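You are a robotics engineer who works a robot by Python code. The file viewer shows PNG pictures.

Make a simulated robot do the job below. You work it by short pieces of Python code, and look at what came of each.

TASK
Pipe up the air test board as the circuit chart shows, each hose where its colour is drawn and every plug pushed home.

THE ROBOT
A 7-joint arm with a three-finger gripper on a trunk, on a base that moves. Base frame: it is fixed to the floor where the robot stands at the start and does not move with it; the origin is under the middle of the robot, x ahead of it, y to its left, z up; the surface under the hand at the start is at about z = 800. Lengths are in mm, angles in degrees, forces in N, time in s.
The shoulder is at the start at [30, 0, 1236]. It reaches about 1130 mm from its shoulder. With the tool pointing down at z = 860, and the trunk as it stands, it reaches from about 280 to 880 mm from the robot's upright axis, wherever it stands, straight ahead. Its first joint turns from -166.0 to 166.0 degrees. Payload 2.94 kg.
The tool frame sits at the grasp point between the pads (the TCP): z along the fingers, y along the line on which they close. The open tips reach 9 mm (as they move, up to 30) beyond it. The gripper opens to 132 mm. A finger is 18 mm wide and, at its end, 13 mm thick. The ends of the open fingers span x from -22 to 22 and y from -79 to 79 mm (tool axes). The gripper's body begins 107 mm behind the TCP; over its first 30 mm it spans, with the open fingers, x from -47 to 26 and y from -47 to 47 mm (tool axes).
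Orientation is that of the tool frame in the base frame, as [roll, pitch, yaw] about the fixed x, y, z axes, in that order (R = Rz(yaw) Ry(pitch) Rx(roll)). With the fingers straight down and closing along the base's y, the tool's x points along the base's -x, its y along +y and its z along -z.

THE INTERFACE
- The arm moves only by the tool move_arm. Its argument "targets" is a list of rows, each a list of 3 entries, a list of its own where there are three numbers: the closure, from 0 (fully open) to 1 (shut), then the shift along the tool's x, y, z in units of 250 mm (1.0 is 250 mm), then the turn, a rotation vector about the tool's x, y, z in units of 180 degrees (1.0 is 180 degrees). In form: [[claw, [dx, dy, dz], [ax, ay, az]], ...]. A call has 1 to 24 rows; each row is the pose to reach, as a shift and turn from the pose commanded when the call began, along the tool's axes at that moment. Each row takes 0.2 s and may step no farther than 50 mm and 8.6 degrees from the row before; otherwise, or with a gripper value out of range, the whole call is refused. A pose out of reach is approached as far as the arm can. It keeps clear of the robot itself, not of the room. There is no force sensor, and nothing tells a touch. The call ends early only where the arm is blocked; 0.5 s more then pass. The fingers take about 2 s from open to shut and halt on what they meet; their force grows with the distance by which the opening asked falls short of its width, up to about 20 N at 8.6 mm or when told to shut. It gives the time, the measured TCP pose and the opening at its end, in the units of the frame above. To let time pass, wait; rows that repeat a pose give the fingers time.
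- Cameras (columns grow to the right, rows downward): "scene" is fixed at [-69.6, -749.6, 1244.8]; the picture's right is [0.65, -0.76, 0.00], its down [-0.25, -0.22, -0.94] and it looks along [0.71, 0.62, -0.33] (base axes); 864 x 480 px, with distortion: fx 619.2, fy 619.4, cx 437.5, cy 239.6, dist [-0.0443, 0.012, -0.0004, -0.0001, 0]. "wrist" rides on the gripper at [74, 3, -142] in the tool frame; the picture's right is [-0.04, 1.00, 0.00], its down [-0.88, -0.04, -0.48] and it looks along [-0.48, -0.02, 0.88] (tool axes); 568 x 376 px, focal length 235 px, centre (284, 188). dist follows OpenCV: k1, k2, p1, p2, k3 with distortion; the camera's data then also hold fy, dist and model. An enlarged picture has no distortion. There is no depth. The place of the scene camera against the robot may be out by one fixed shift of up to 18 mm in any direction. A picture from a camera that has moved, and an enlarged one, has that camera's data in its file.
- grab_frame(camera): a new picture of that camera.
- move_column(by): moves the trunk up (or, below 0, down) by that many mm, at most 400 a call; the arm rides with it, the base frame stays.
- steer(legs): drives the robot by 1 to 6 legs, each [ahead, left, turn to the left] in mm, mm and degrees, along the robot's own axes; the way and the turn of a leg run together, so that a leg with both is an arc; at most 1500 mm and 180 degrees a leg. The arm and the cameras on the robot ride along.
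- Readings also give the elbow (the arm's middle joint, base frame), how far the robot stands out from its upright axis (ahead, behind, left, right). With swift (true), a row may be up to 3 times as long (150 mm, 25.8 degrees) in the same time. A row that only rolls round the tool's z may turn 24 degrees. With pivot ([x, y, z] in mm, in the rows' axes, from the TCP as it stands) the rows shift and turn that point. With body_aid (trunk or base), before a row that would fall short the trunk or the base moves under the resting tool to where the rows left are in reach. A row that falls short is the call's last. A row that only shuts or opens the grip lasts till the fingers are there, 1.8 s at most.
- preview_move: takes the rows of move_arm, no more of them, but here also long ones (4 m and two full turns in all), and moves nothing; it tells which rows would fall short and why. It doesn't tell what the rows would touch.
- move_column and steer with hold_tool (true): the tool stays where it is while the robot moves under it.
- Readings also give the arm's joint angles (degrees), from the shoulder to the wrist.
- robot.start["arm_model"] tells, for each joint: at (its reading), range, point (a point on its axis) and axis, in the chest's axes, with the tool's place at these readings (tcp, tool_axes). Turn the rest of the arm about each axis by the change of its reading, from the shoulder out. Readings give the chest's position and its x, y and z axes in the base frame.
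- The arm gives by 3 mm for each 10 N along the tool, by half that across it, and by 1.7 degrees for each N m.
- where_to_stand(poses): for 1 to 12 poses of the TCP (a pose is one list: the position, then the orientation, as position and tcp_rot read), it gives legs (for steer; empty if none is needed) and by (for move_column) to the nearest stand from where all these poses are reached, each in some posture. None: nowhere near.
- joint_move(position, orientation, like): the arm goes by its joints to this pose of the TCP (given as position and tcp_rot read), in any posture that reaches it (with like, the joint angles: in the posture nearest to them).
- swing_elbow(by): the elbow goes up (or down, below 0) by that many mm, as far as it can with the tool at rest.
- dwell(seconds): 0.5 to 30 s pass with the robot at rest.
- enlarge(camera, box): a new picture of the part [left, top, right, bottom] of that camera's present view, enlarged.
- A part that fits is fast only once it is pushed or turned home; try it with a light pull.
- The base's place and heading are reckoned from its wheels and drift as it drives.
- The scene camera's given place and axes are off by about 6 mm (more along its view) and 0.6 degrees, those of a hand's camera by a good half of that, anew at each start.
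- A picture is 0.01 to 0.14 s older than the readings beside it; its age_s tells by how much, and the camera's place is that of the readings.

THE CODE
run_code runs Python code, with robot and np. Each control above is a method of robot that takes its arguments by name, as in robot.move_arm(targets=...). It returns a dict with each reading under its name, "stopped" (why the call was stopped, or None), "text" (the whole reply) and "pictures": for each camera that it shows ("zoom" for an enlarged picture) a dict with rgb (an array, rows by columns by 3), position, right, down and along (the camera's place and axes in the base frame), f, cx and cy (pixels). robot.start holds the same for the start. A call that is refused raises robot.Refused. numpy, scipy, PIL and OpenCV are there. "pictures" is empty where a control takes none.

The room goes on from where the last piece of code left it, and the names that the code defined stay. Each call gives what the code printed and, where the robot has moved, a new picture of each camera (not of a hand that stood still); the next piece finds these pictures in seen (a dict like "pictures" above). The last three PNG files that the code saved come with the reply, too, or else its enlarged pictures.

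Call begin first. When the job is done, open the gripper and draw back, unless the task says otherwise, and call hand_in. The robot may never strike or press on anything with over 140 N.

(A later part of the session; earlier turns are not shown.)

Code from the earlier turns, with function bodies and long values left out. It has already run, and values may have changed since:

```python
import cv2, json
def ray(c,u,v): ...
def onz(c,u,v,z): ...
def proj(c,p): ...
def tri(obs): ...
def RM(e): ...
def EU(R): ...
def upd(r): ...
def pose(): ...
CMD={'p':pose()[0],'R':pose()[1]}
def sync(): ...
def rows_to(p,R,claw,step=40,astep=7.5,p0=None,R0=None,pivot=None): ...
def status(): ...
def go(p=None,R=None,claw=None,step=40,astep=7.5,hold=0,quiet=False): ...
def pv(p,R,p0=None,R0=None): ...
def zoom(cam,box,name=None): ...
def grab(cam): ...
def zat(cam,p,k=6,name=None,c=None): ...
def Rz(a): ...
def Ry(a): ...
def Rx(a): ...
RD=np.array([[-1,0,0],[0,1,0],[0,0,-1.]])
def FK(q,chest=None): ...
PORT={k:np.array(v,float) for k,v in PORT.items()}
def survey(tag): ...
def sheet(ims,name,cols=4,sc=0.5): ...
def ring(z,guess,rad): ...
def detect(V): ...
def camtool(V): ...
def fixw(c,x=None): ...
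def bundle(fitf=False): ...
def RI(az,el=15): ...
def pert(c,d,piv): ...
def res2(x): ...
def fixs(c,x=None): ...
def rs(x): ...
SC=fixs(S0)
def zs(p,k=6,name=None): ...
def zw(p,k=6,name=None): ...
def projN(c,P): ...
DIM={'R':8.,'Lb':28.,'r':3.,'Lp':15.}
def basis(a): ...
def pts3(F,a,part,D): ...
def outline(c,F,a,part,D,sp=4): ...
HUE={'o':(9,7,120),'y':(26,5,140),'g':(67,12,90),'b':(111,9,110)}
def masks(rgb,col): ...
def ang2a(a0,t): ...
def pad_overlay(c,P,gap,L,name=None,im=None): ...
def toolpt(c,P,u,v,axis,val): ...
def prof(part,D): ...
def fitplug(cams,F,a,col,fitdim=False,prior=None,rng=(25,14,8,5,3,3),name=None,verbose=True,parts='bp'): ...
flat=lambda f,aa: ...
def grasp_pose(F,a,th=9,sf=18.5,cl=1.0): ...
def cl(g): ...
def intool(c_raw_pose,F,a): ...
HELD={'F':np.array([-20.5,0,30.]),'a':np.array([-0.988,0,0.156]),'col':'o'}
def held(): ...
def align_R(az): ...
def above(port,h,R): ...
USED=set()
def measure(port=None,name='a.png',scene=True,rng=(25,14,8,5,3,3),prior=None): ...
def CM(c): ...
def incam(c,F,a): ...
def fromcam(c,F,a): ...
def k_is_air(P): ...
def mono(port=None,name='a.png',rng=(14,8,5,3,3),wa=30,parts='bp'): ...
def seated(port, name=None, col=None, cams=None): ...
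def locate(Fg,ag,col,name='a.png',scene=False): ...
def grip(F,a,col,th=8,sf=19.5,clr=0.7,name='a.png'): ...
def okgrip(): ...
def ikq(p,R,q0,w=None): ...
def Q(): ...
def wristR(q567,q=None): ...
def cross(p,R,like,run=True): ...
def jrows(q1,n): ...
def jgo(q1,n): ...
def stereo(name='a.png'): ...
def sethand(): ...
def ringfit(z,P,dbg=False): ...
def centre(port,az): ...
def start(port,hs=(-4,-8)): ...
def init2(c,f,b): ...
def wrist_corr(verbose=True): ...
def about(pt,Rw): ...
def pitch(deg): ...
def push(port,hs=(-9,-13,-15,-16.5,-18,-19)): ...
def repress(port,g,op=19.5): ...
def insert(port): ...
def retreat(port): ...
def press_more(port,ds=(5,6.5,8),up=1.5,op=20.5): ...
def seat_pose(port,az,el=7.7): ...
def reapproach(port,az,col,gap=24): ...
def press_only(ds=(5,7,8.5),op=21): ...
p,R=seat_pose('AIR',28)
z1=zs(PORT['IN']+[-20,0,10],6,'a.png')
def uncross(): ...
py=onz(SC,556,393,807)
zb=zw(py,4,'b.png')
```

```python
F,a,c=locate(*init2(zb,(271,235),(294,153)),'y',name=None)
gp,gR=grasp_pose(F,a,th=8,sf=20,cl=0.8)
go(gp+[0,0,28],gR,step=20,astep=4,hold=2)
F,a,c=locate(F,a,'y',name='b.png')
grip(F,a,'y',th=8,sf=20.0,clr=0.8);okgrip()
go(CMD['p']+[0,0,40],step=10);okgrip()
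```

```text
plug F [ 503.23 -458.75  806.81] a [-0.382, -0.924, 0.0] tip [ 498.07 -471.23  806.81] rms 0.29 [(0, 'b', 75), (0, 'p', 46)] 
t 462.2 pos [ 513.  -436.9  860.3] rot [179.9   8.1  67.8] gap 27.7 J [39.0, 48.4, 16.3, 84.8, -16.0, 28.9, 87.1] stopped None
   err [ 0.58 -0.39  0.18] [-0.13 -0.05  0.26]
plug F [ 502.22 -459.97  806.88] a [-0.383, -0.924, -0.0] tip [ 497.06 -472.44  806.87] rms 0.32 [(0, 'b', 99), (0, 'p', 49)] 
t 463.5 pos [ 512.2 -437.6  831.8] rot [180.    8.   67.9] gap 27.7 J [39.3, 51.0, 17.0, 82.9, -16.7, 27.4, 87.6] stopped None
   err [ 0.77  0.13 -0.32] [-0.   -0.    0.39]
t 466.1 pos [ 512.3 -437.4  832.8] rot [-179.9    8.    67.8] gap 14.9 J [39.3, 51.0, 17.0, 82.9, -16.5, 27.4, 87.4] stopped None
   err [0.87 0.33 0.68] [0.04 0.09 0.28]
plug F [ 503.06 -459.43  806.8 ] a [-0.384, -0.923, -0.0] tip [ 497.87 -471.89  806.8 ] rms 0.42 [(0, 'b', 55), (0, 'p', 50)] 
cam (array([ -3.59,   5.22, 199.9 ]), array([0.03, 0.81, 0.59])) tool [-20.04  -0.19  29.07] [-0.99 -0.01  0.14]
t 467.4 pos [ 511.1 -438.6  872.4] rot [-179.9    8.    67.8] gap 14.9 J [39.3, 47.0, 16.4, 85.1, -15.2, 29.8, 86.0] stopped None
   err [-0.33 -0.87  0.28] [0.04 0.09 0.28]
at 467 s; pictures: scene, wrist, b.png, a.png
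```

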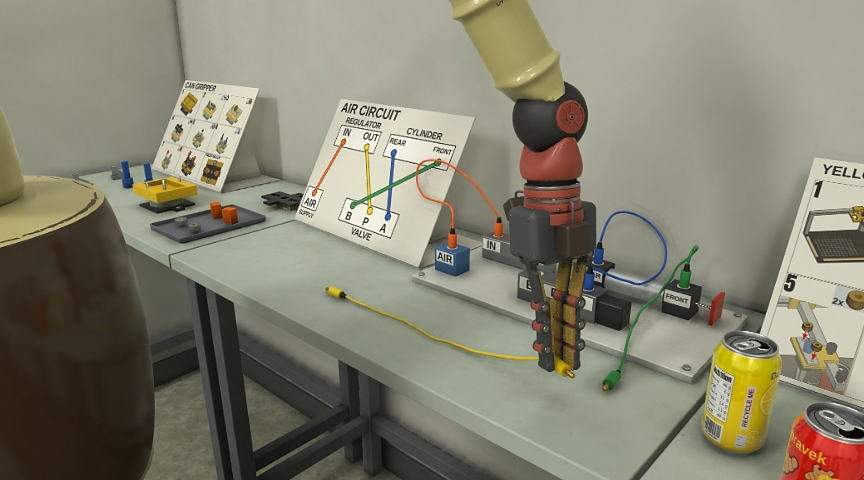

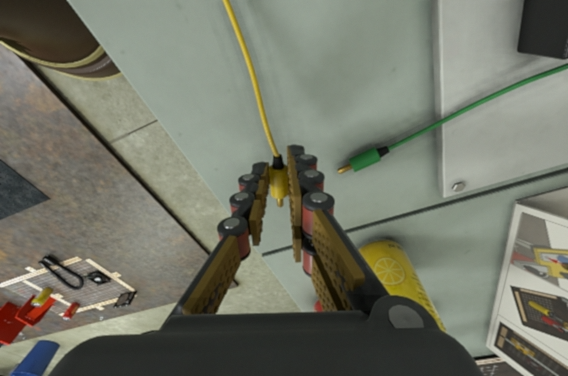

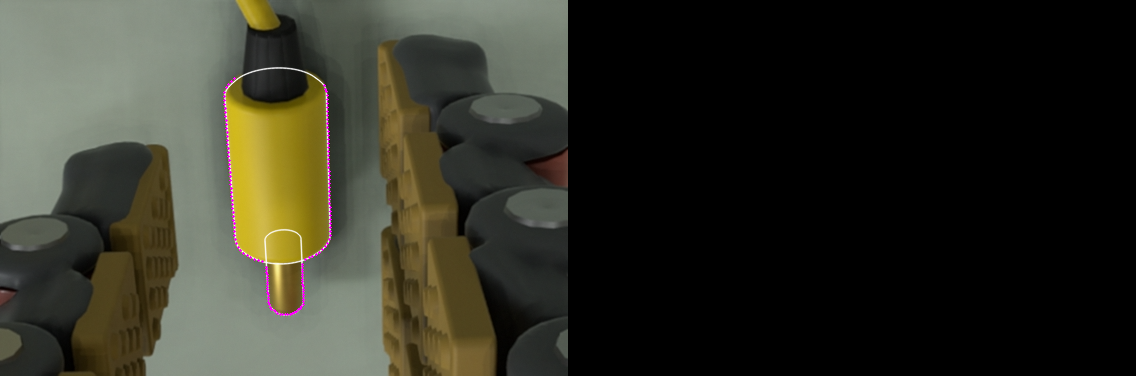

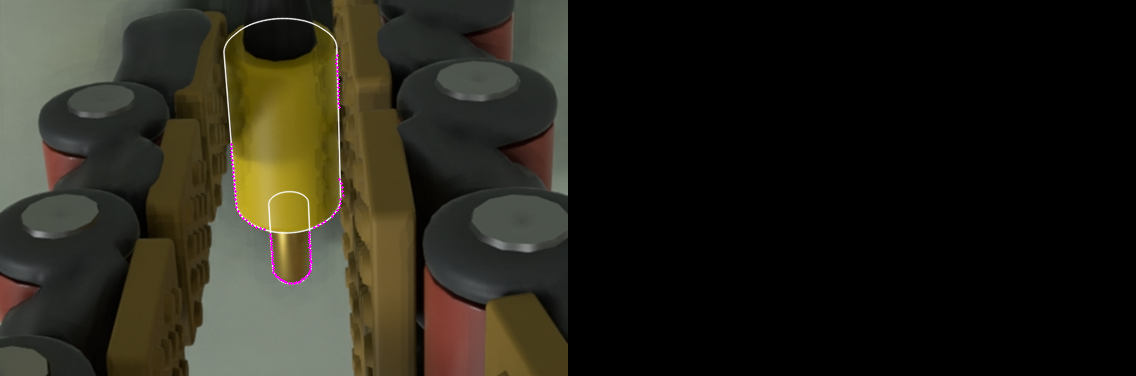

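```python
HUE['y']=(26,3.5,170)
def masks(rgb,col):
    hsv=cv2.cvtColor(cv2.GaussianBlur(rgb,(3,3),0),cv2.COLOR_RGB2HSV).astype(float);H,S,V=hsv[...,0],hsv[...,1],hsv[...,2]
    h,dh,s=HUE[col]
    b=(np.abs(H-h)<=dh)&(S>s)&(V>(55 if col=='y' else 40))
    p=(np.abs(H-23)<=8)&(S>85)&(V>35)
    return b.astype(float),p.astype(float)
go([590,-490,980],RI(70,75),step=12,astep=3,hold=1);okgrip()
s1=grab('scene')['rgb']
go([640,-400,1000],RI(40,50),step=15,astep=3);okgrip()
go([690,-300,990],RI(27,40),step=15,astep=3,hold=2);okgrip()
sethand();new=stereo()
sheet([s1],'b.png',1,1)
```

```text
t 470.6 pos [ 591.  -490.5  980.2] rot [-179.9  -14.9   70.1] gap 14.9 J [46.1, 57.0, 4.5, 63.7, 15.1, 62.2, 55.9] stopped None
   err [ 1.  -0.5  0.2] [-0.06  0.12  0.13]
t 473.8 pos [ 639.7 -400.7  998.7] rot [-179.8  -40.    40.2] gap 14.9 J [47.0, 48.3, 11.5, 76.9, 52.1, 54.5, 56.9] stopped None
   err [-0.3 -0.7 -1.3] [0.12 0.1  0.33]
t 476.0 pos [ 689.9 -301.1  990.2] rot [179.8 -50.   27.3] gap 14.9 J [39.7, 40.4, 21.2, 86.9, 84.2, 45.0, 42.0] stopped None
   err [-0.1 -1.1  0.2] [-0.11 -0.06  0.15]
corr [ 0.6   1.01 -2.25 -0.01  0.07 -0.36] ['OUT', 'B'] res 0.02
plug F [ 697.29 -296.59  955.85] a [-0.449, -0.222, -0.866] tip [ 691.24 -299.59  944.16] rms 0.63 [(0, 'b', 65), (0, 'p', 43), (1, 'b', 32), (1, 'p', 23)] 
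was (array([ -3.59,   5.22, 199.9 ]), array([0.03, 0.81, 0.59])) 
stereo (array([ -3.54,   4.87, 196.39]), array([0.03, 0.78, 0.62]))
at 476 s; pictures: scene, wrist, a.png, b.png
```

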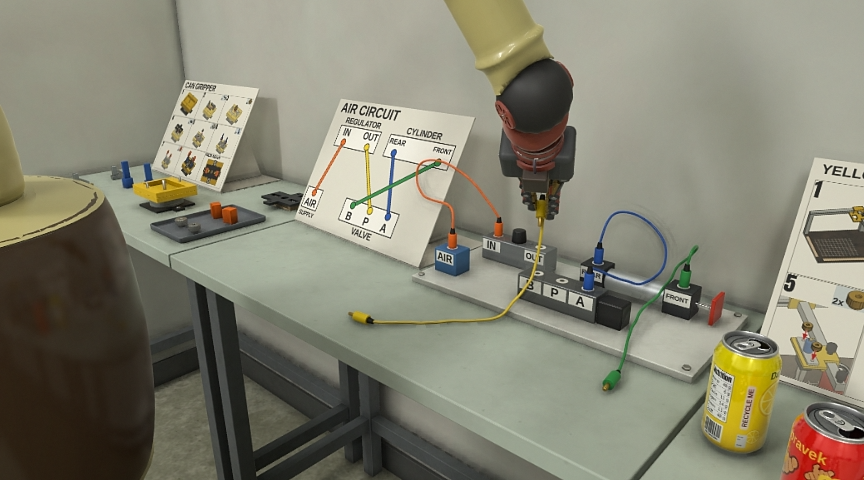

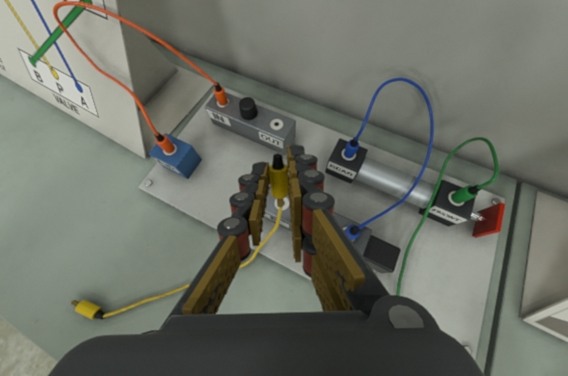

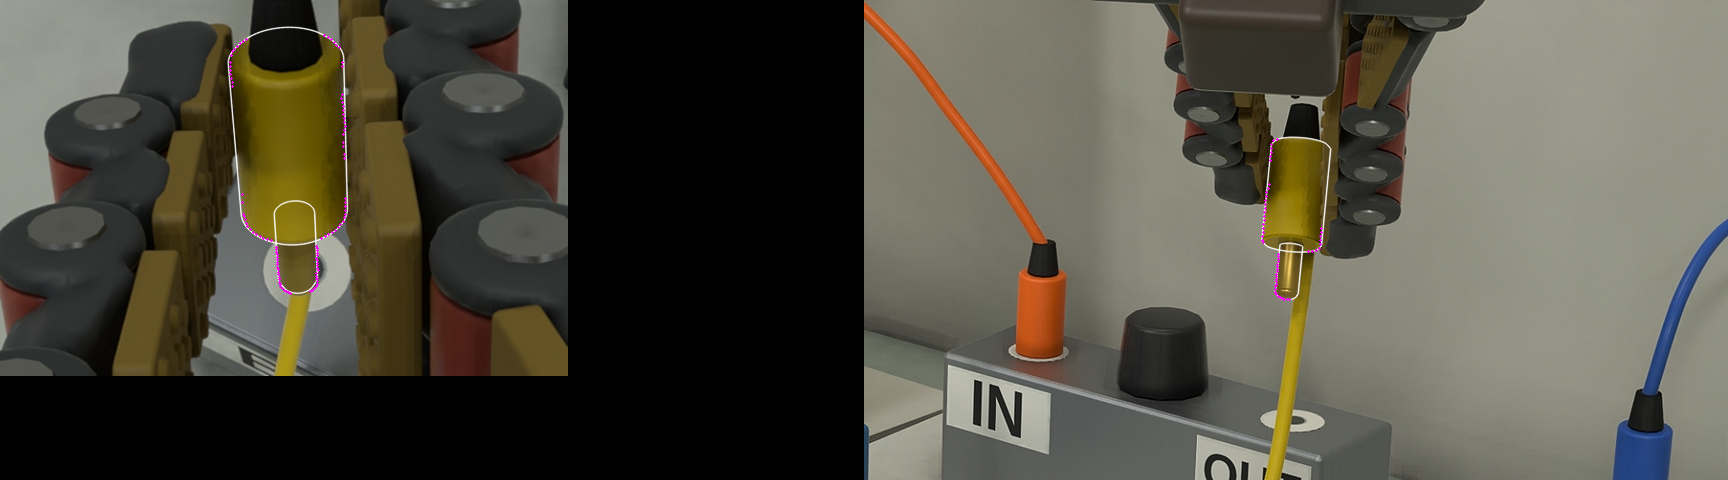

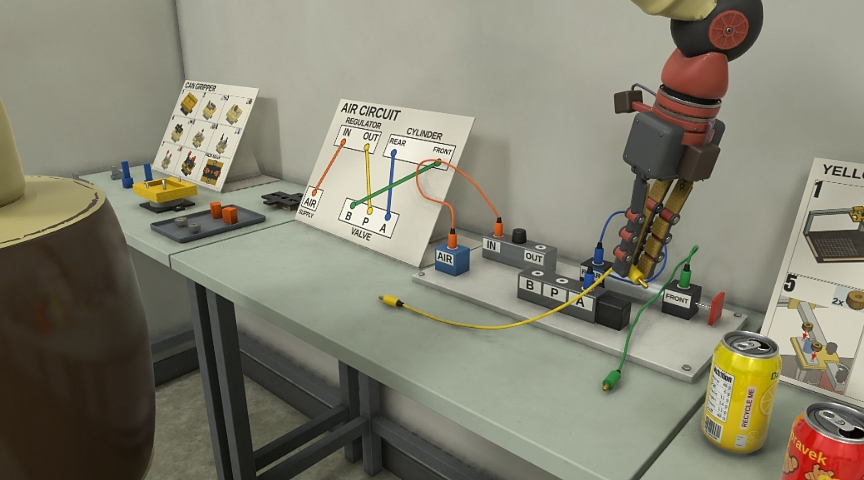

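```python
print(onz(SC,360,317,807))
go([765,-300,985],RI(25,32),step=12,astep=3,hold=2);okgrip()
new=stereo()
```

```text
[ 494.11 -109.26  807.  ]
t 478.4 pos [ 765.6 -301.   985.2] rot [179.8 -57.9  25.1] gap 14.9 J [36.8, 47.8, 20.6, 77.6, 92.9, 48.3, 40.8] stopped None
   err [ 0.6 -1.   0.2] [-0.14  0.05 -0.07]
corr [-1.02  0.36 -0.24  0.01  0.03  0.04] ['B', 'P'] res 0.02
plug F [ 776.31 -294.24  952.5 ] a [-0.382, -0.181, -0.906] tip [ 771.16 -296.68  940.26] rms 0.55 [(0, 'b', 70), (0, 'p', 51), (1, 'b', 16), (1, 'p', 42)] 
was (array([ -3.59,   5.22, 199.9 ]), array([0.03, 0.81, 0.59])) 
stereo (array([ -3.48,   5.08, 199.18]), array([0.04, 0.81, 0.58]))
at 478 s; pictures: scene, wrist, a.png
```

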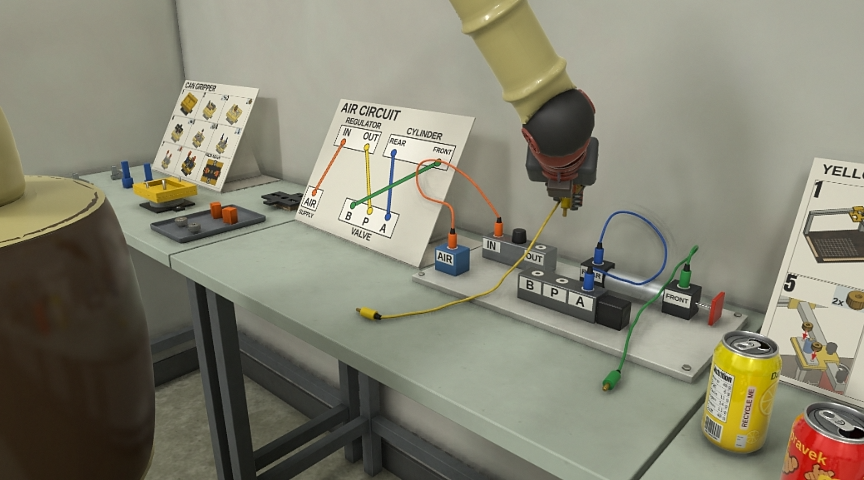

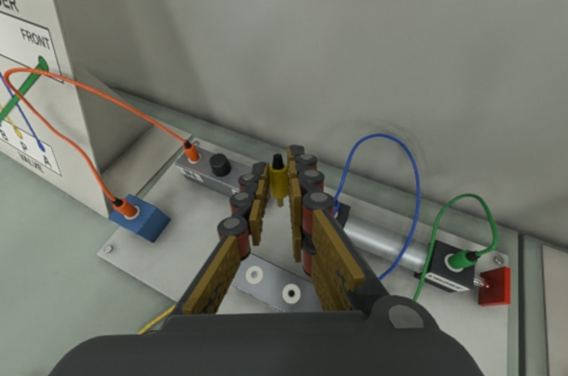

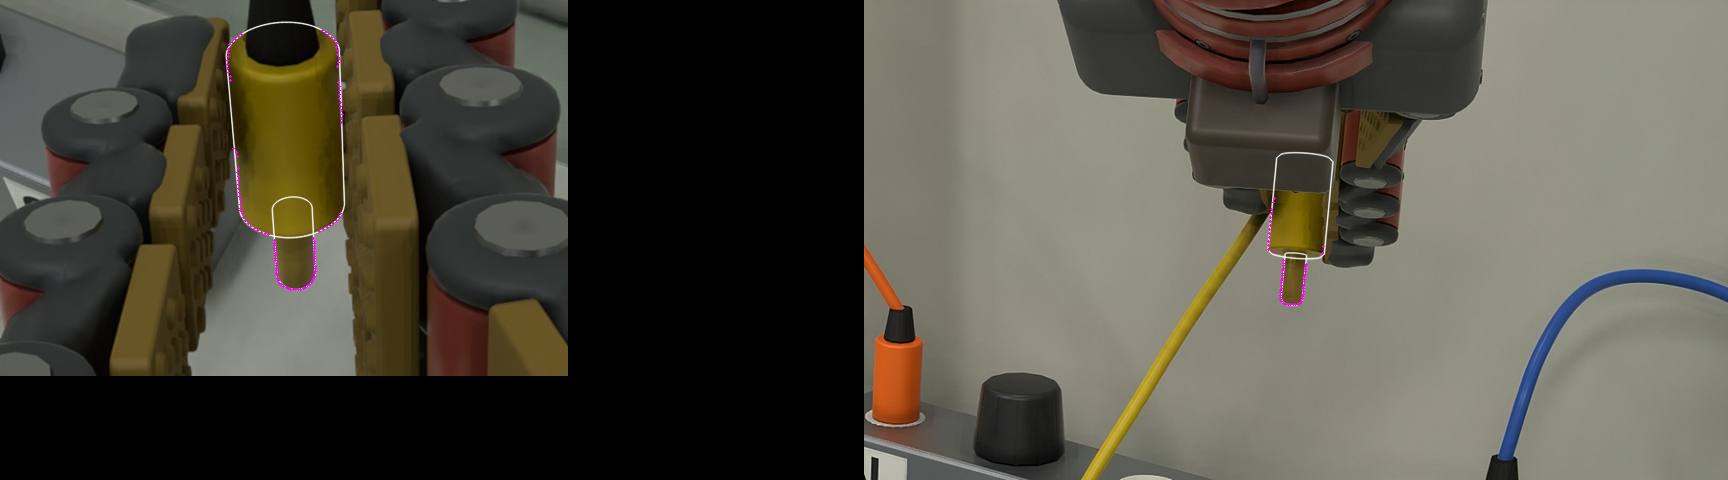

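```python
HELD['cam']=new;sethand()
R=align_R(15)
go(above('OUT',75,R),R,step=12,astep=3,hold=1);okgrip()
w1=zw(PORT['OUT']+[0,0,30],2.5)['rgb']
go(above('OUT',35,R),R,step=8,hold=2);okgrip()
w2=zw(PORT['OUT']+[0,0,20],2.5)['rgb']
sheet([w1,w2],'a.png',2,1)
zs(PORT['OUT']+[0,0,10],5,'b.png')
```

```text
t 480.8 pos [ 798.8 -232.4  968. ] rot [-177.9  -83.    13. ] gap 14.9 J [30.6, 52.1, 31.9, 75.1, 130.5, 69.0, 16.0] stopped None
   err [-1.47 -0.44 -0.14] [ 0.21 -0.1   0.08]
t 482.4 pos [ 799.7 -232.2  928.5] rot [-178.3  -82.9   13.3] gap 14.9 J [30.6, 57.0, 32.0, 71.5, 130.9, 69.8, 14.8] stopped None
   err [-0.57 -0.24  0.36] [ 0.14 -0.01 -0.01]
at 482 s; pictures: scene, wrist, a.png, b.png
```

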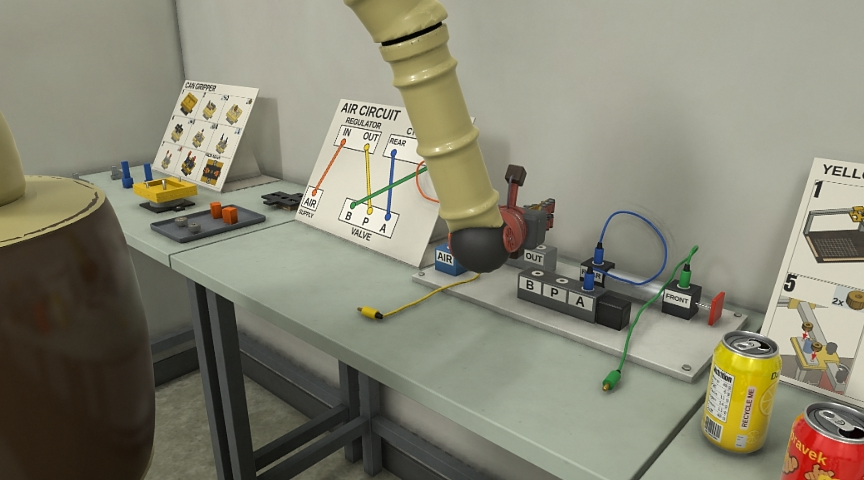

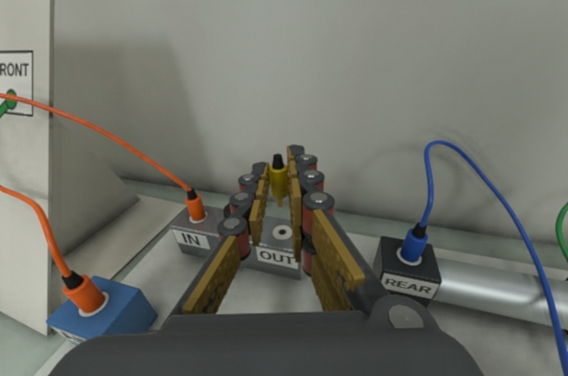

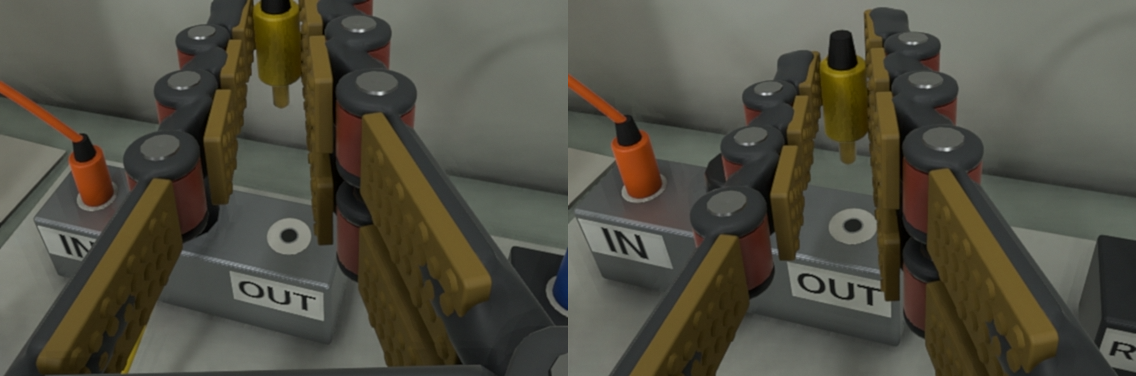

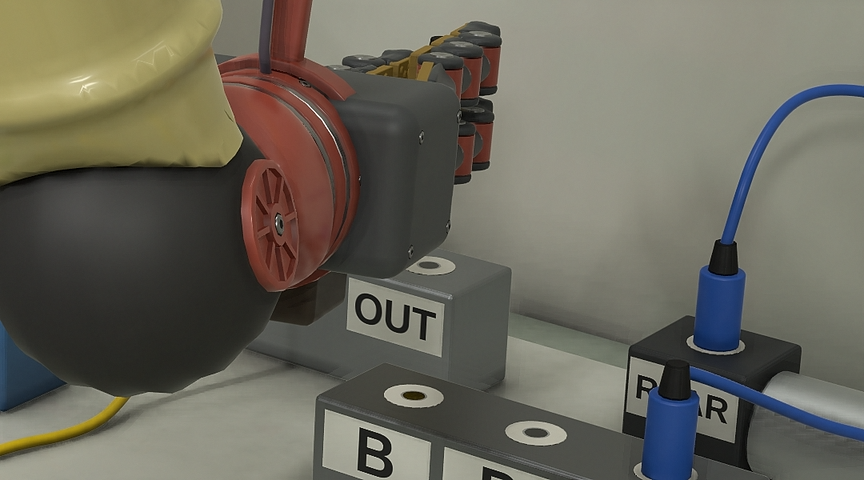

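```python
go(above('OUT',13,R),R,step=6,hold=2);okgrip()
c=centre('OUT',15);status()
F,a,c=mono('OUT',name='b.png')
sheet([zw(PORT['OUT'],2.5)['rgb'],zs(PORT['OUT']+[-30,0,0],5)['rgb']],'a.png',2,1)
```

```text
t 483.7 pos [ 799.9 -232.9  905.6] rot [-178.3  -83.    13.4] gap 14.9 J [30.6, 59.9, 31.9, 69.2, 131.0, 70.3, 14.3] stopped None
   err [-0.37 -0.94 -0.54] [ 0.17 -0.11  0.09]
corr [-0.23 -0.35 -0.39 -0.01  0.01 -0.  ] ['OUT'] res 0.00
moved in hand [ 0.01  0.   -0.04] [-0.3   0.11 -0.14]
tip-port [-2.52 -0.64 11.87] F-port [-2.48 -0.73 25.37] tilt [-0.16  0.37] cmd F-port [-2.48 -0.73 25.37]
corr [-0.46 -0.07 -0.55 -0.    0.01  0.  ] ['OUT'] res 0.00
moved in hand [ 0.02 -0.03 -0.02] [-0.22  0.08 -0.11]
tip-port [0.86 0.34 8.23] F-port [ 0.85  0.34 21.73] tilt [ 0.07 -0.01] cmd F-port [ 0.85  0.34 21.73]
corr [-0.07  0.6   0.09  0.01  0.    0.  ] ['OUT'] res 0.00
moved in hand [-0.01  0.06 -0.1 ] [-0.27  0.35 -0.48]
tip-port [-1.12 -0.19  3.67] F-port [-1.03 -0.19 17.17] tilt [-0.38 -0.03] cmd F-port [-1.03 -0.19 17.17]
corr [-1.15  0.29 -1.08  0.    0.02  0.  ] ['OUT'] res 0.00
moved in hand [ 0.01  0.03 -0.01] [-0.18  0.15 -0.2 ]
tip-port [1.31 0.78 2.59] F-port [ 1.3   0.79 16.09] tilt [ 0.03 -0.01] cmd F-port [ 1.3   0.79 16.09]
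corr [ 0.37  0.25  0.57  0.01 -0.01  0.  ] ['OUT'] res 0.00
moved in hand [-0.01  0.03 -0.08] [-0.25  0.27 -0.37]
tip-port [-0.37 -1.03  2.73] F-port [-0.31 -1.03 16.23] tilt [-0.25 -0.  ] cmd F-port [-0.31 -1.03 16.23]
t 487.0 pos [ 800.8 -232.7  896.5] rot [178.9 -82.9  16.3] gap 14.9 J [30.5, 61.4, 31.8, 67.9, 131.2, 70.4, 13.9] stopped None
corr [ 0.37  0.25  0.57  0.01 -0.01  0.  ] ['OUT'] res 0.00
moved in hand [-0.02  0.05 -0.08] [-0.3   0.27 -0.37]
tip-port [-0.38 -1.02  2.72] F-port [-0.31 -1.03 16.22] tilt [-0.26  0.04] cmd F-port [-0.31 -1.03 16.22]
at 487 s; pictures: scene, wrist, b.png, a.png
```

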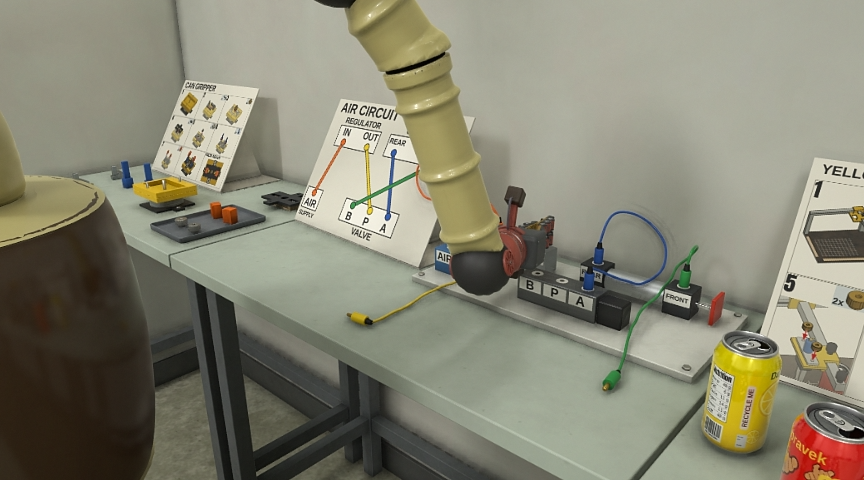

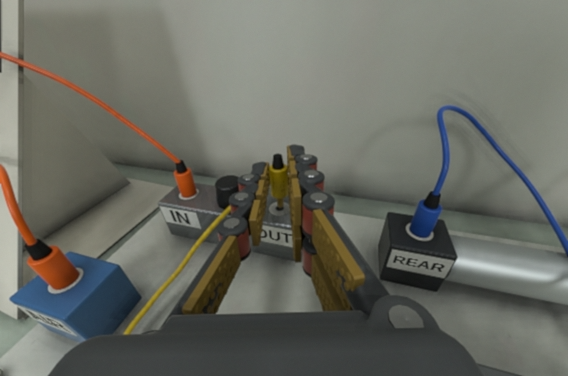

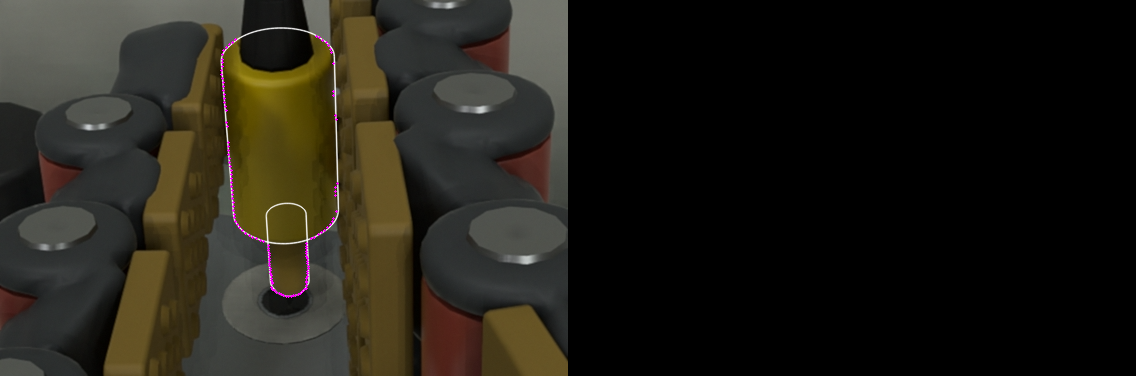

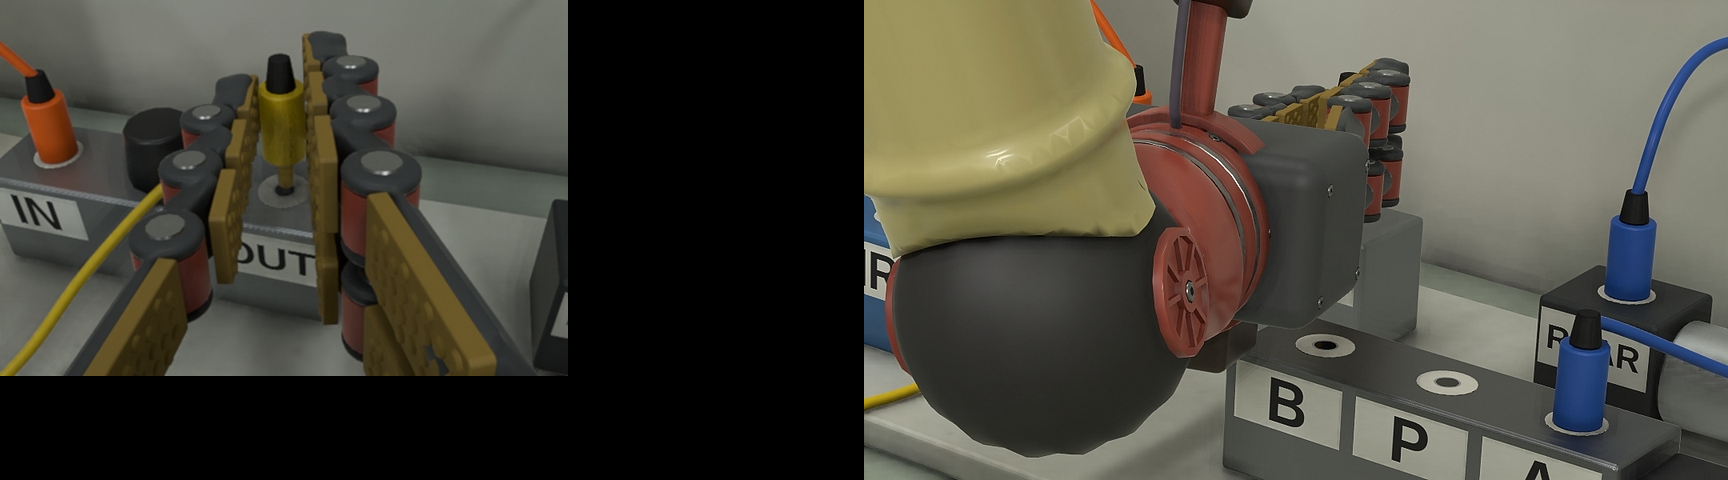

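```python
def trim(port,h=2.5,n=4,gain=.5):
    for i in range(n):
        F,a,c=mono(port,name=None)
        tip=F+a*DIM['Lp']-PORT[port]
        if np.hypot(*tip[:2])<0.6 and tip[2]<4.5: break
        go(CMD['p']-[tip[0]*gain,tip[1]*gain,(tip[2]-h)*.7],step=4,hold=2,quiet=True);okgrip()
    # keep the present xy as the aim
    F,a=held();HELD['F']=HELD['F']+CMD['R'].T@(np.append(PORT[port][:2]-F[:2],0)*.6)
def repress(port,g,op=19.5):
    go(above(port,g-DIM['Lp']+0.3,CMD['R']),step=2,hold=1,quiet=True)
    go(claw=cl(op),hold=2,quiet=True)
    up=max(3.0,g+1.5)
    go(CMD['p']+[0,0,up]+CMD['R'][:,2]*1.0,step=2,hold=1,quiet=True)
    go(*about(PORT[port]+[0,0,15],pitch(0.7)),hold=1,quiet=True)
    pf=CMD['p'].copy()
    go(claw=1.0,hold=3,quiet=True);okgrip()
    for d in [5,6.5,8,9.5,11]:
        go(pf+[0,0,-d],step=2,hold=2)
        F,a,c=seated(port);g2=F[2]-PORT[port][2]
        if g2<0.1 and d>g+6: break
    go(pf+[0,0,-g-1.5],step=2,quiet=True)
    go(claw=cl(op+1),hold=2,quiet=True)
    F,a,c2=seated(port)
    return [c['rgb'],c2['rgb']]
trim('OUT')
insert('OUT')
```

```text
corr [ 0.37  0.25  0.57  0.01 -0.01  0.  ] ['OUT'] res 0.00
moved in hand [-0.02  0.03 -0.1 ] [-0.27  0.34 -0.46]
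tip-port [-0.41 -1.03  2.75] F-port [-0.32 -1.02 16.25] tilt [-0.36 -0.01] cmd F-port [-0.32 -1.02 16.25]
corr [-0.23 -0.21 -0.35 -0.    0.01 -0.  ] ['OUT'] res 0.00
moved in hand [-0.02  0.03 -0.09] [-0.33  0.34 -0.46]
tip-port [-1.41 -0.55  3.28] F-port [-1.3  -0.57 16.78] tilt [-0.47  0.1 ] cmd F-port [-1.3  -0.57 16.78]
corr [-0.69  0.02 -0.84 -0.    0.01  0.  ] ['OUT'] res 0.00
moved in hand [-0.01  0.02 -0.04] [-0.26  0.23 -0.32]
tip-port [0.75 0.21 2.26] F-port [ 0.79  0.22 15.76] tilt [-0.15 -0.  ] cmd F-port [ 0.79  0.22 15.76]
corr [-0.68 -0.03 -0.89 -0.    0.01  0.  ] ['OUT'] res 0.00
moved in hand [ 0.01  0.04 -0.06] [-0.2   0.27 -0.36]
tip-port [0.72 0.14 2.2 ] F-port [ 0.77  0.16 15.7 ] tilt [-0.19 -0.08] cmd F-port [ 0.77  0.16 15.7 ]
corr [ 0.2  -0.23  0.15 -0.   -0.   -0.  ] ['OUT'] res 0.00
moved in hand [ 0.03 -0.04 -0.03] [ 0.07  0.03 -0.05]
tip-port [ 0.06 -0.2  -3.53] F-port [-0.   -0.17  9.97] tilt [ 0.29 -0.15] cmd F-port [0.  0.  9.5]
corr [ 0.2  -0.23  0.15 -0.   -0.   -0.  ] ['OUT'] res 0.00
moved in hand [ 0.02 -0.02 -0.03] [-0.03  0.04 -0.05]
tip-port [ 0.04 -0.17 -3.54] F-port [-0.02 -0.15  9.96] tilt [ 0.26 -0.06] cmd F-port [0.  0.  9.5]
corr [0. 0. 0. 0. 0. 0.] [] res -1.00
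moved in hand [-0.    0.02 -0.04] [-0.08  0.06 -0.08]
tip-port [ 0.17  0.61 -7.12] F-port [0.1  0.56 6.38] tilt [0.31 0.19] cmd F-port [0.  0.  4.5]
corr [0. 0. 0. 0. 0. 0.] [] res -1.00
moved in hand [-0.03  0.   -0.04] [-0.05  0.05 -0.06]
tip-port [ 0.2  -0.1  -9.12] F-port [ 0.05 -0.15  4.38] tilt [0.65 0.24] cmd F-port [0.  0.  0.5]
corr [0. 0. 0. 0. 0. 0.] [] res -1.00
moved in hand [-0.04  0.06  0.01] [-0.18  0.04 -0.04]
tip-port [  0.46  -0.74 -10.04] F-port [ 0.3  -0.8   3.46] tilt [0.68 0.23] cmd F-port [ 0.   0.  -1.5]
corr [0. 0. 0. 0. 0. 0.] [] res -1.00
moved in hand [-0.06  0.09 -0.01] [-0.19 -0.02  0.03]
tip-port [ 1.23 -0.43 -9.06] F-port [ 0.98 -0.53  4.44] tilt [1.04 0.4 ] cmd F-port [ 0.  0. -3.]
at 495 s; pictures: scene, wrist, a.png
```

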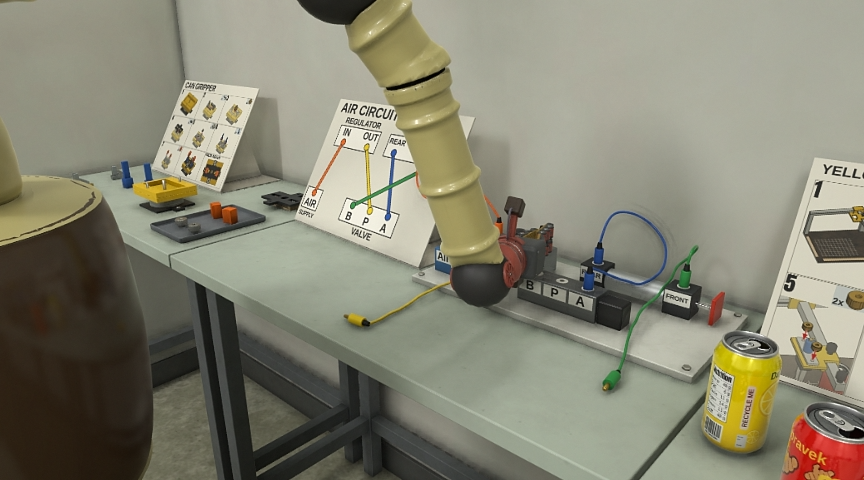

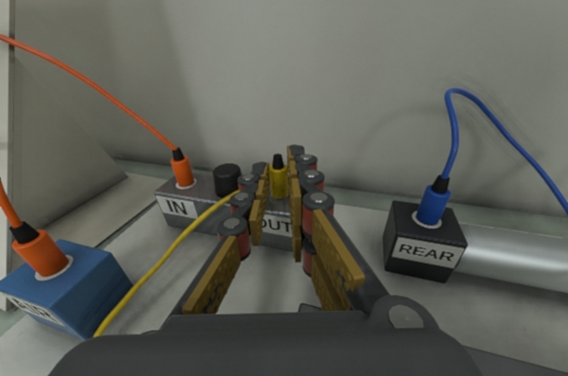

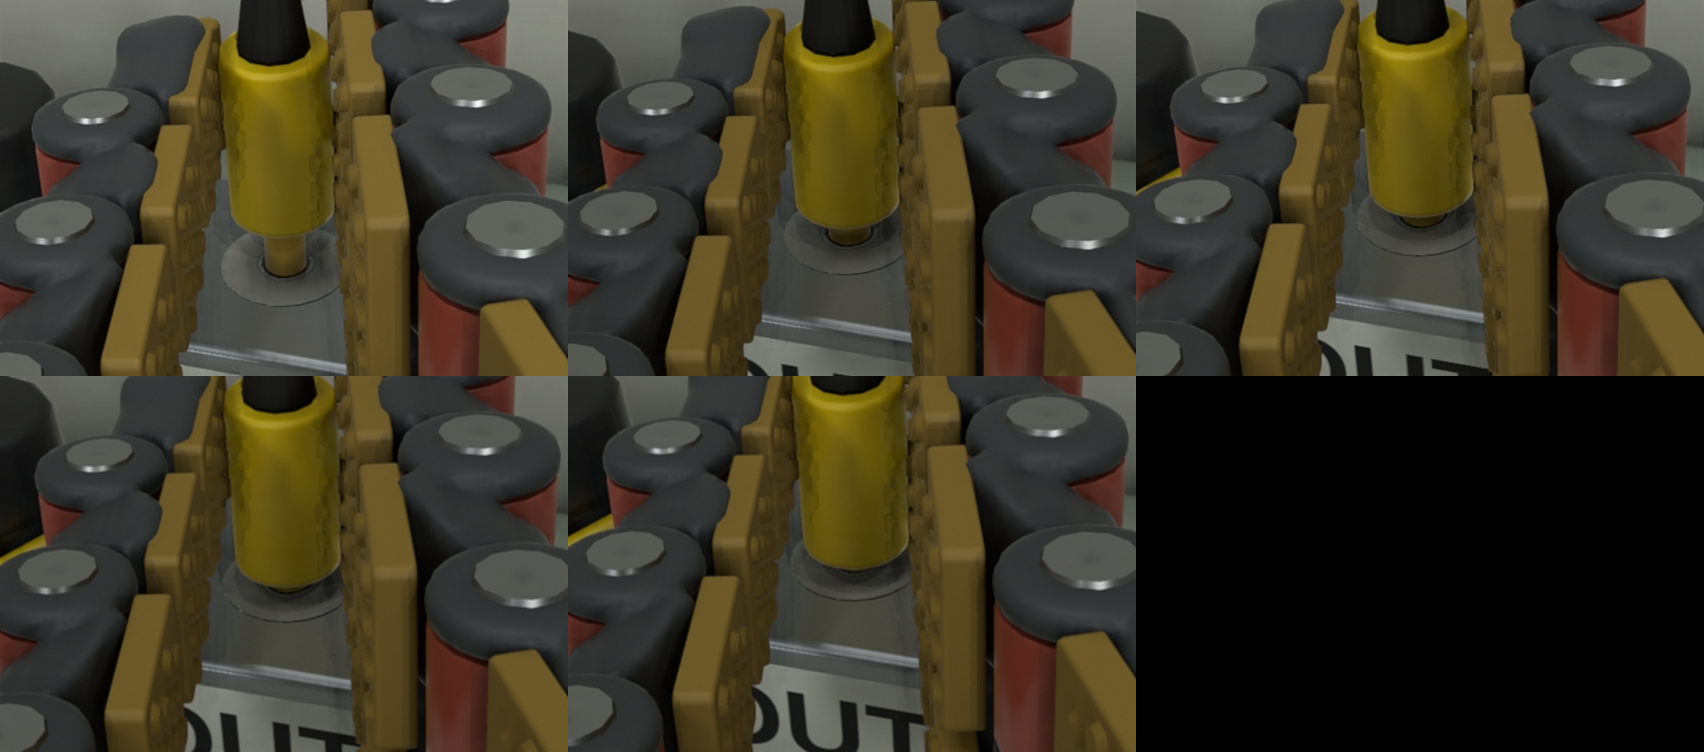

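```python
ims=[]
for h in [-18,-19.2]:
    go(above('OUT',h,CMD['R']),step=2,hold=2);okgrip()
    ims.append(zw(PORT['OUT']+[0,0,10],6)['rgb'])
sheet(ims,'a.png',2,1)
zs(PORT['OUT']+[-30,0,0],6,'b.png')
```

```text
t 495.2 pos [ 800.8 -231.3  881. ] rot [179.4 -83.6  16. ] gap 14.9 J [30.5, 64.4, 31.2, 65.3, 131.0, 71.0, 14.2] stopped None
   err [-0.66  0.16  5.1 ] [ 0.38 -0.33  0.41]
t 495.9 pos [ 800.6 -231.2  880.9] rot [178.  -84.1  17.6] gap 14.9 J [30.5, 64.6, 31.3, 65.2, 131.0, 71.2, 14.0] stopped None
   err [-0.86  0.26  6.2 ] [ 0.38 -0.85  0.62]
at 496 s; pictures: scene, wrist, a.png, b.png
```

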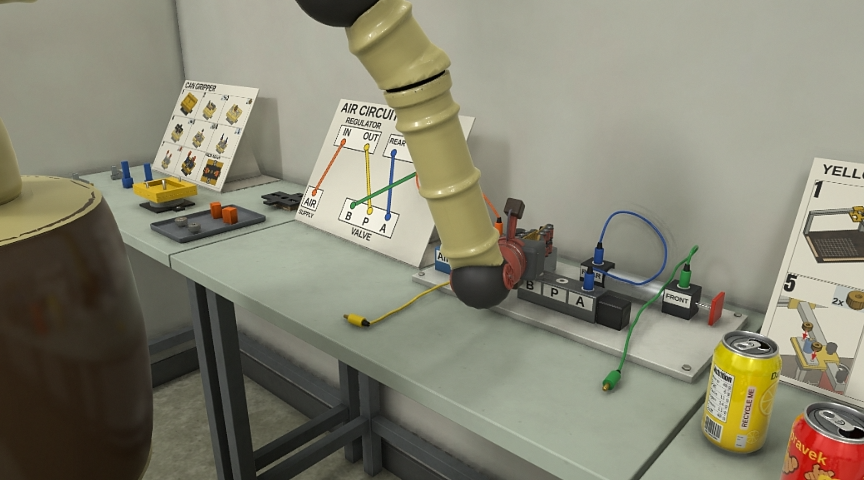

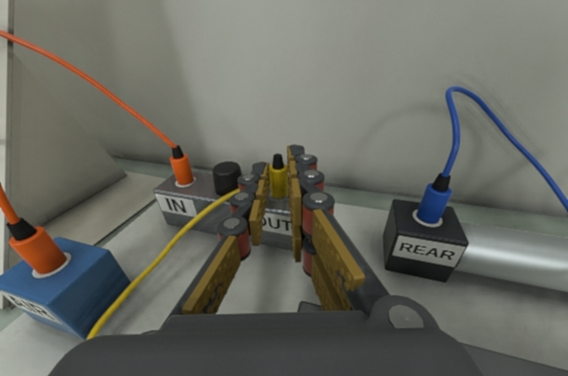

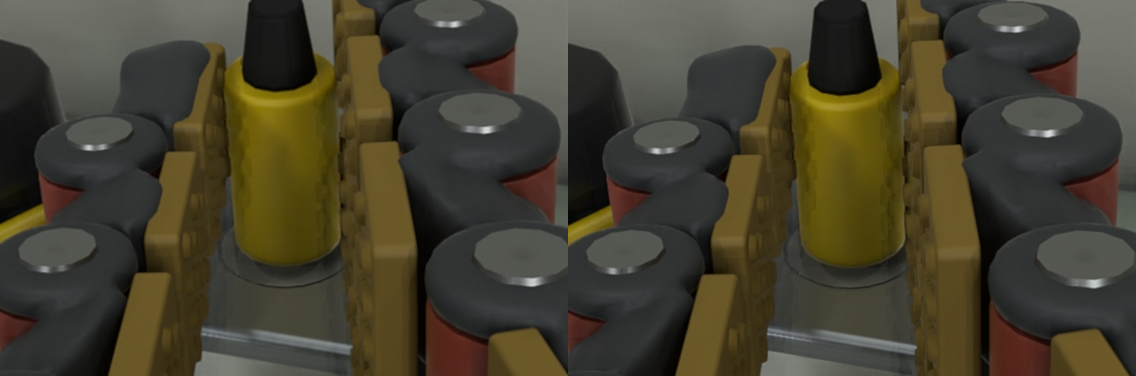

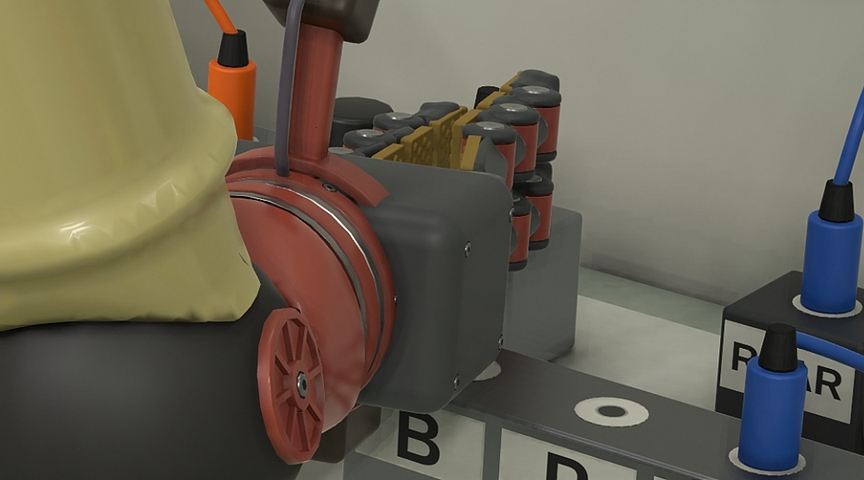

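```python
go(above('OUT',1.2-13.5+0.3,CMD['R']),step=2,hold=1,quiet=True)
go(claw=cl(19),hold=2)
go(CMD['p']+[0,0,2.8],step=2,hold=1,quiet=True)
go(*about(PORT['OUT']+[0,0,15],pitch(0.7)),hold=1,quiet=True)
pf=CMD['p'].copy()
go(claw=1.0,hold=3);okgrip()
ims=[]
for d in [5,7,8.5,9.5]:
    go(pf+[0,0,-d],step=2,hold=2)
    ims.append(zw(PORT['OUT']+[0,0,10],6)['rgb'])
sheet(ims,'a.png',2,1)
```

```text
t 498.2 pos [ 801.4 -230.8  881.7] rot [178.6 -83.3  16.4] gap 19.0 J [30.5, 63.5, 31.7, 66.2, 131.3, 70.7, 13.7] stopped None
   err [-0.06  0.66 -0.2 ] [ 0.21 -0.06  0.02]
t 501.1 pos [ 801.  -232.   884.2] rot [178.6 -82.6  16.4] gap 14.7 J [30.5, 62.7, 31.7, 66.8, 131.0, 70.0, 13.9] stopped None
   err [-0.63 -0.59 -0.8 ] [ 0.19 -0.07  0.01]
t 502.2 pos [ 801.1 -232.3  883.9] rot [178.7 -83.1  16.5] gap 14.7 J [30.5, 63.4, 31.5, 66.1, 130.8, 70.4, 14.1] stopped None
   err [-0.53 -0.89  3.9 ] [ 0.34 -0.54  0.21]
t 502.9 pos [ 802.5 -232.2  883.1] rot [177.9 -83.3  17.4] gap 14.7 J [30.5, 63.9, 31.4, 65.7, 130.9, 70.5, 14.0] stopped None
   err [ 0.87 -0.79  5.1 ] [ 0.31 -0.76  0.32]
t 503.6 pos [ 802.  -231.9  881.4] rot [177.8 -83.2  17.6] gap 14.7 J [30.5, 64.0, 31.4, 65.6, 131.0, 70.5, 14.0] stopped None
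   err [ 0.37 -0.49  4.9 ] [ 0.27 -0.67  0.42]
t 504.3 pos [ 801.9 -232.   881. ] rot [177.8 -83.6  17.8] gap 14.7 J [30.5, 64.3, 31.3, 65.3, 130.8, 70.8, 14.1] stopped None
   err [ 0.27 -0.59  5.5 ] [ 0.39 -1.05  0.62]
at 504 s; pictures: scene, wrist, a.png
```

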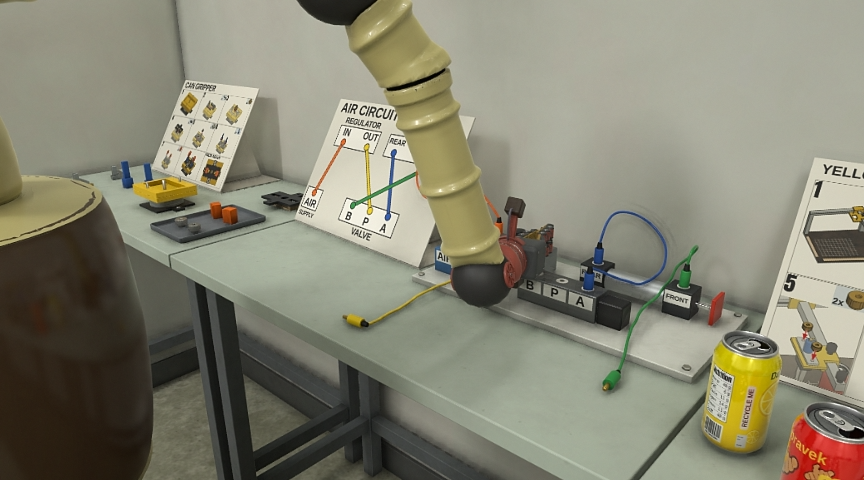

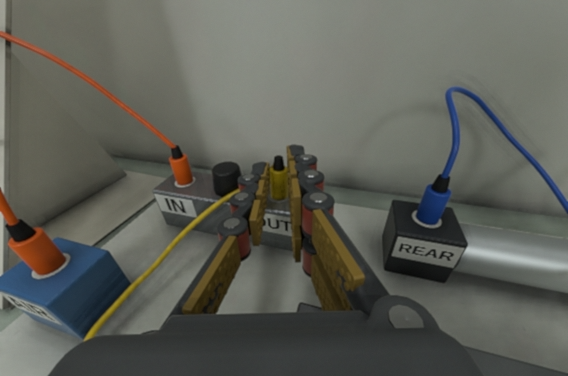

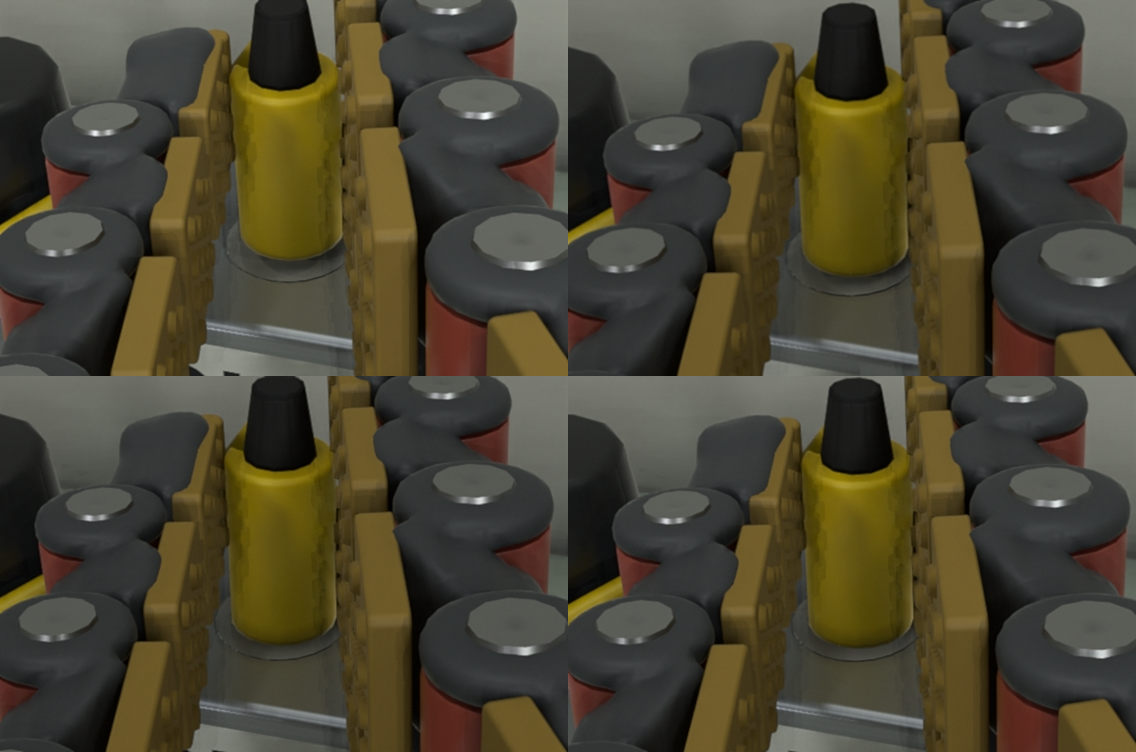

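```python
go(pf+[0,0,-3.3],step=2,hold=1)
go(claw=cl(19),hold=2,quiet=True)
go(CMD['p']+[0,0,2.2],step=2,hold=1,quiet=True)
press_only((5,6.5,7.5),op=21)
w=zw(PORT['OUT']+[0,0,10],6)['rgb']
go(CMD['p']-CMD['R'][:,2]*45+[0,0,14],step=10,quiet=True)
USED.add('OUT')
go(CMD['p']+[-60,-20,70],RI(20,20),step=20,astep=4)
go([590,-350,1030],RI(35,55),step=30,astep=6)
z1=zs(PORT['OUT']+[0,0,20],6,'a.png')
F,a,c=seated('OUT',cams=[z1],col='y',name='b.png')
print(onz(SC,356,320,807))
```

```text
t 505.4 pos [ 802.1 -231.8  881.3] rot [177.9 -82.9  17.4] gap 14.7 J [30.5, 63.4, 31.6, 66.1, 131.0, 70.3, 13.8] stopped None
   err [ 0.47 -0.39 -0.4 ] [ 0.19 -0.38  0.32]
t 510.1 pos [ 799.9 -232.1  882. ] rot [176.4 -82.9  18.9] gap 14.9 J [30.5, 63.6, 31.5, 65.9, 130.8, 70.2, 13.8] stopped None
   err [-1.73 -0.69  3.1 ] [ 0.02 -0.44  0.33]
t 510.8 pos [ 799.9 -232.1  881.9] rot [176.3 -83.1  19.2] gap 14.9 J [30.5, 63.7, 31.5, 65.7, 130.8, 70.4, 13.9] stopped None
   err [-1.73 -0.69  4.5 ] [ 0.07 -0.63  0.53]
t 511.5 pos [ 799.9 -232.1  881.8] rot [176.1 -83.3  19.3] gap 14.9 J [30.5, 63.9, 31.4, 65.6, 130.8, 70.5, 13.9] stopped None
   err [-1.73 -0.69  5.4 ] [ 0.11 -0.83  0.43]
t 516.5 pos [ 696.6 -263.1  971.6] rot [-179.7  -70.2   19.7] gap 20.5 J [39.2, 41.6, 33.4, 85.9, 113.2, 61.7, 18.5] stopped None
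   err [-1.92 -0.18 -1.28] [ 0.16 -0.15 -0.02]
t 518.3 pos [ 588.3 -350.2 1028.3] rot [-179.9  -35.    34.9] gap 20.5 J [45.5, 33.8, 16.9, 91.1, 52.8, 45.4, 58.6] stopped None
   err [-1.7 -0.2 -1.7] [ 0.07  0.05 -0.04]
OUT F-port [ 0.02 -0.03 -0.23] tilt [-0.75  1.23]
[ 483.24 -112.11  807.  ]
at 518 s; pictures: scene, wrist, a.png, b.png
```

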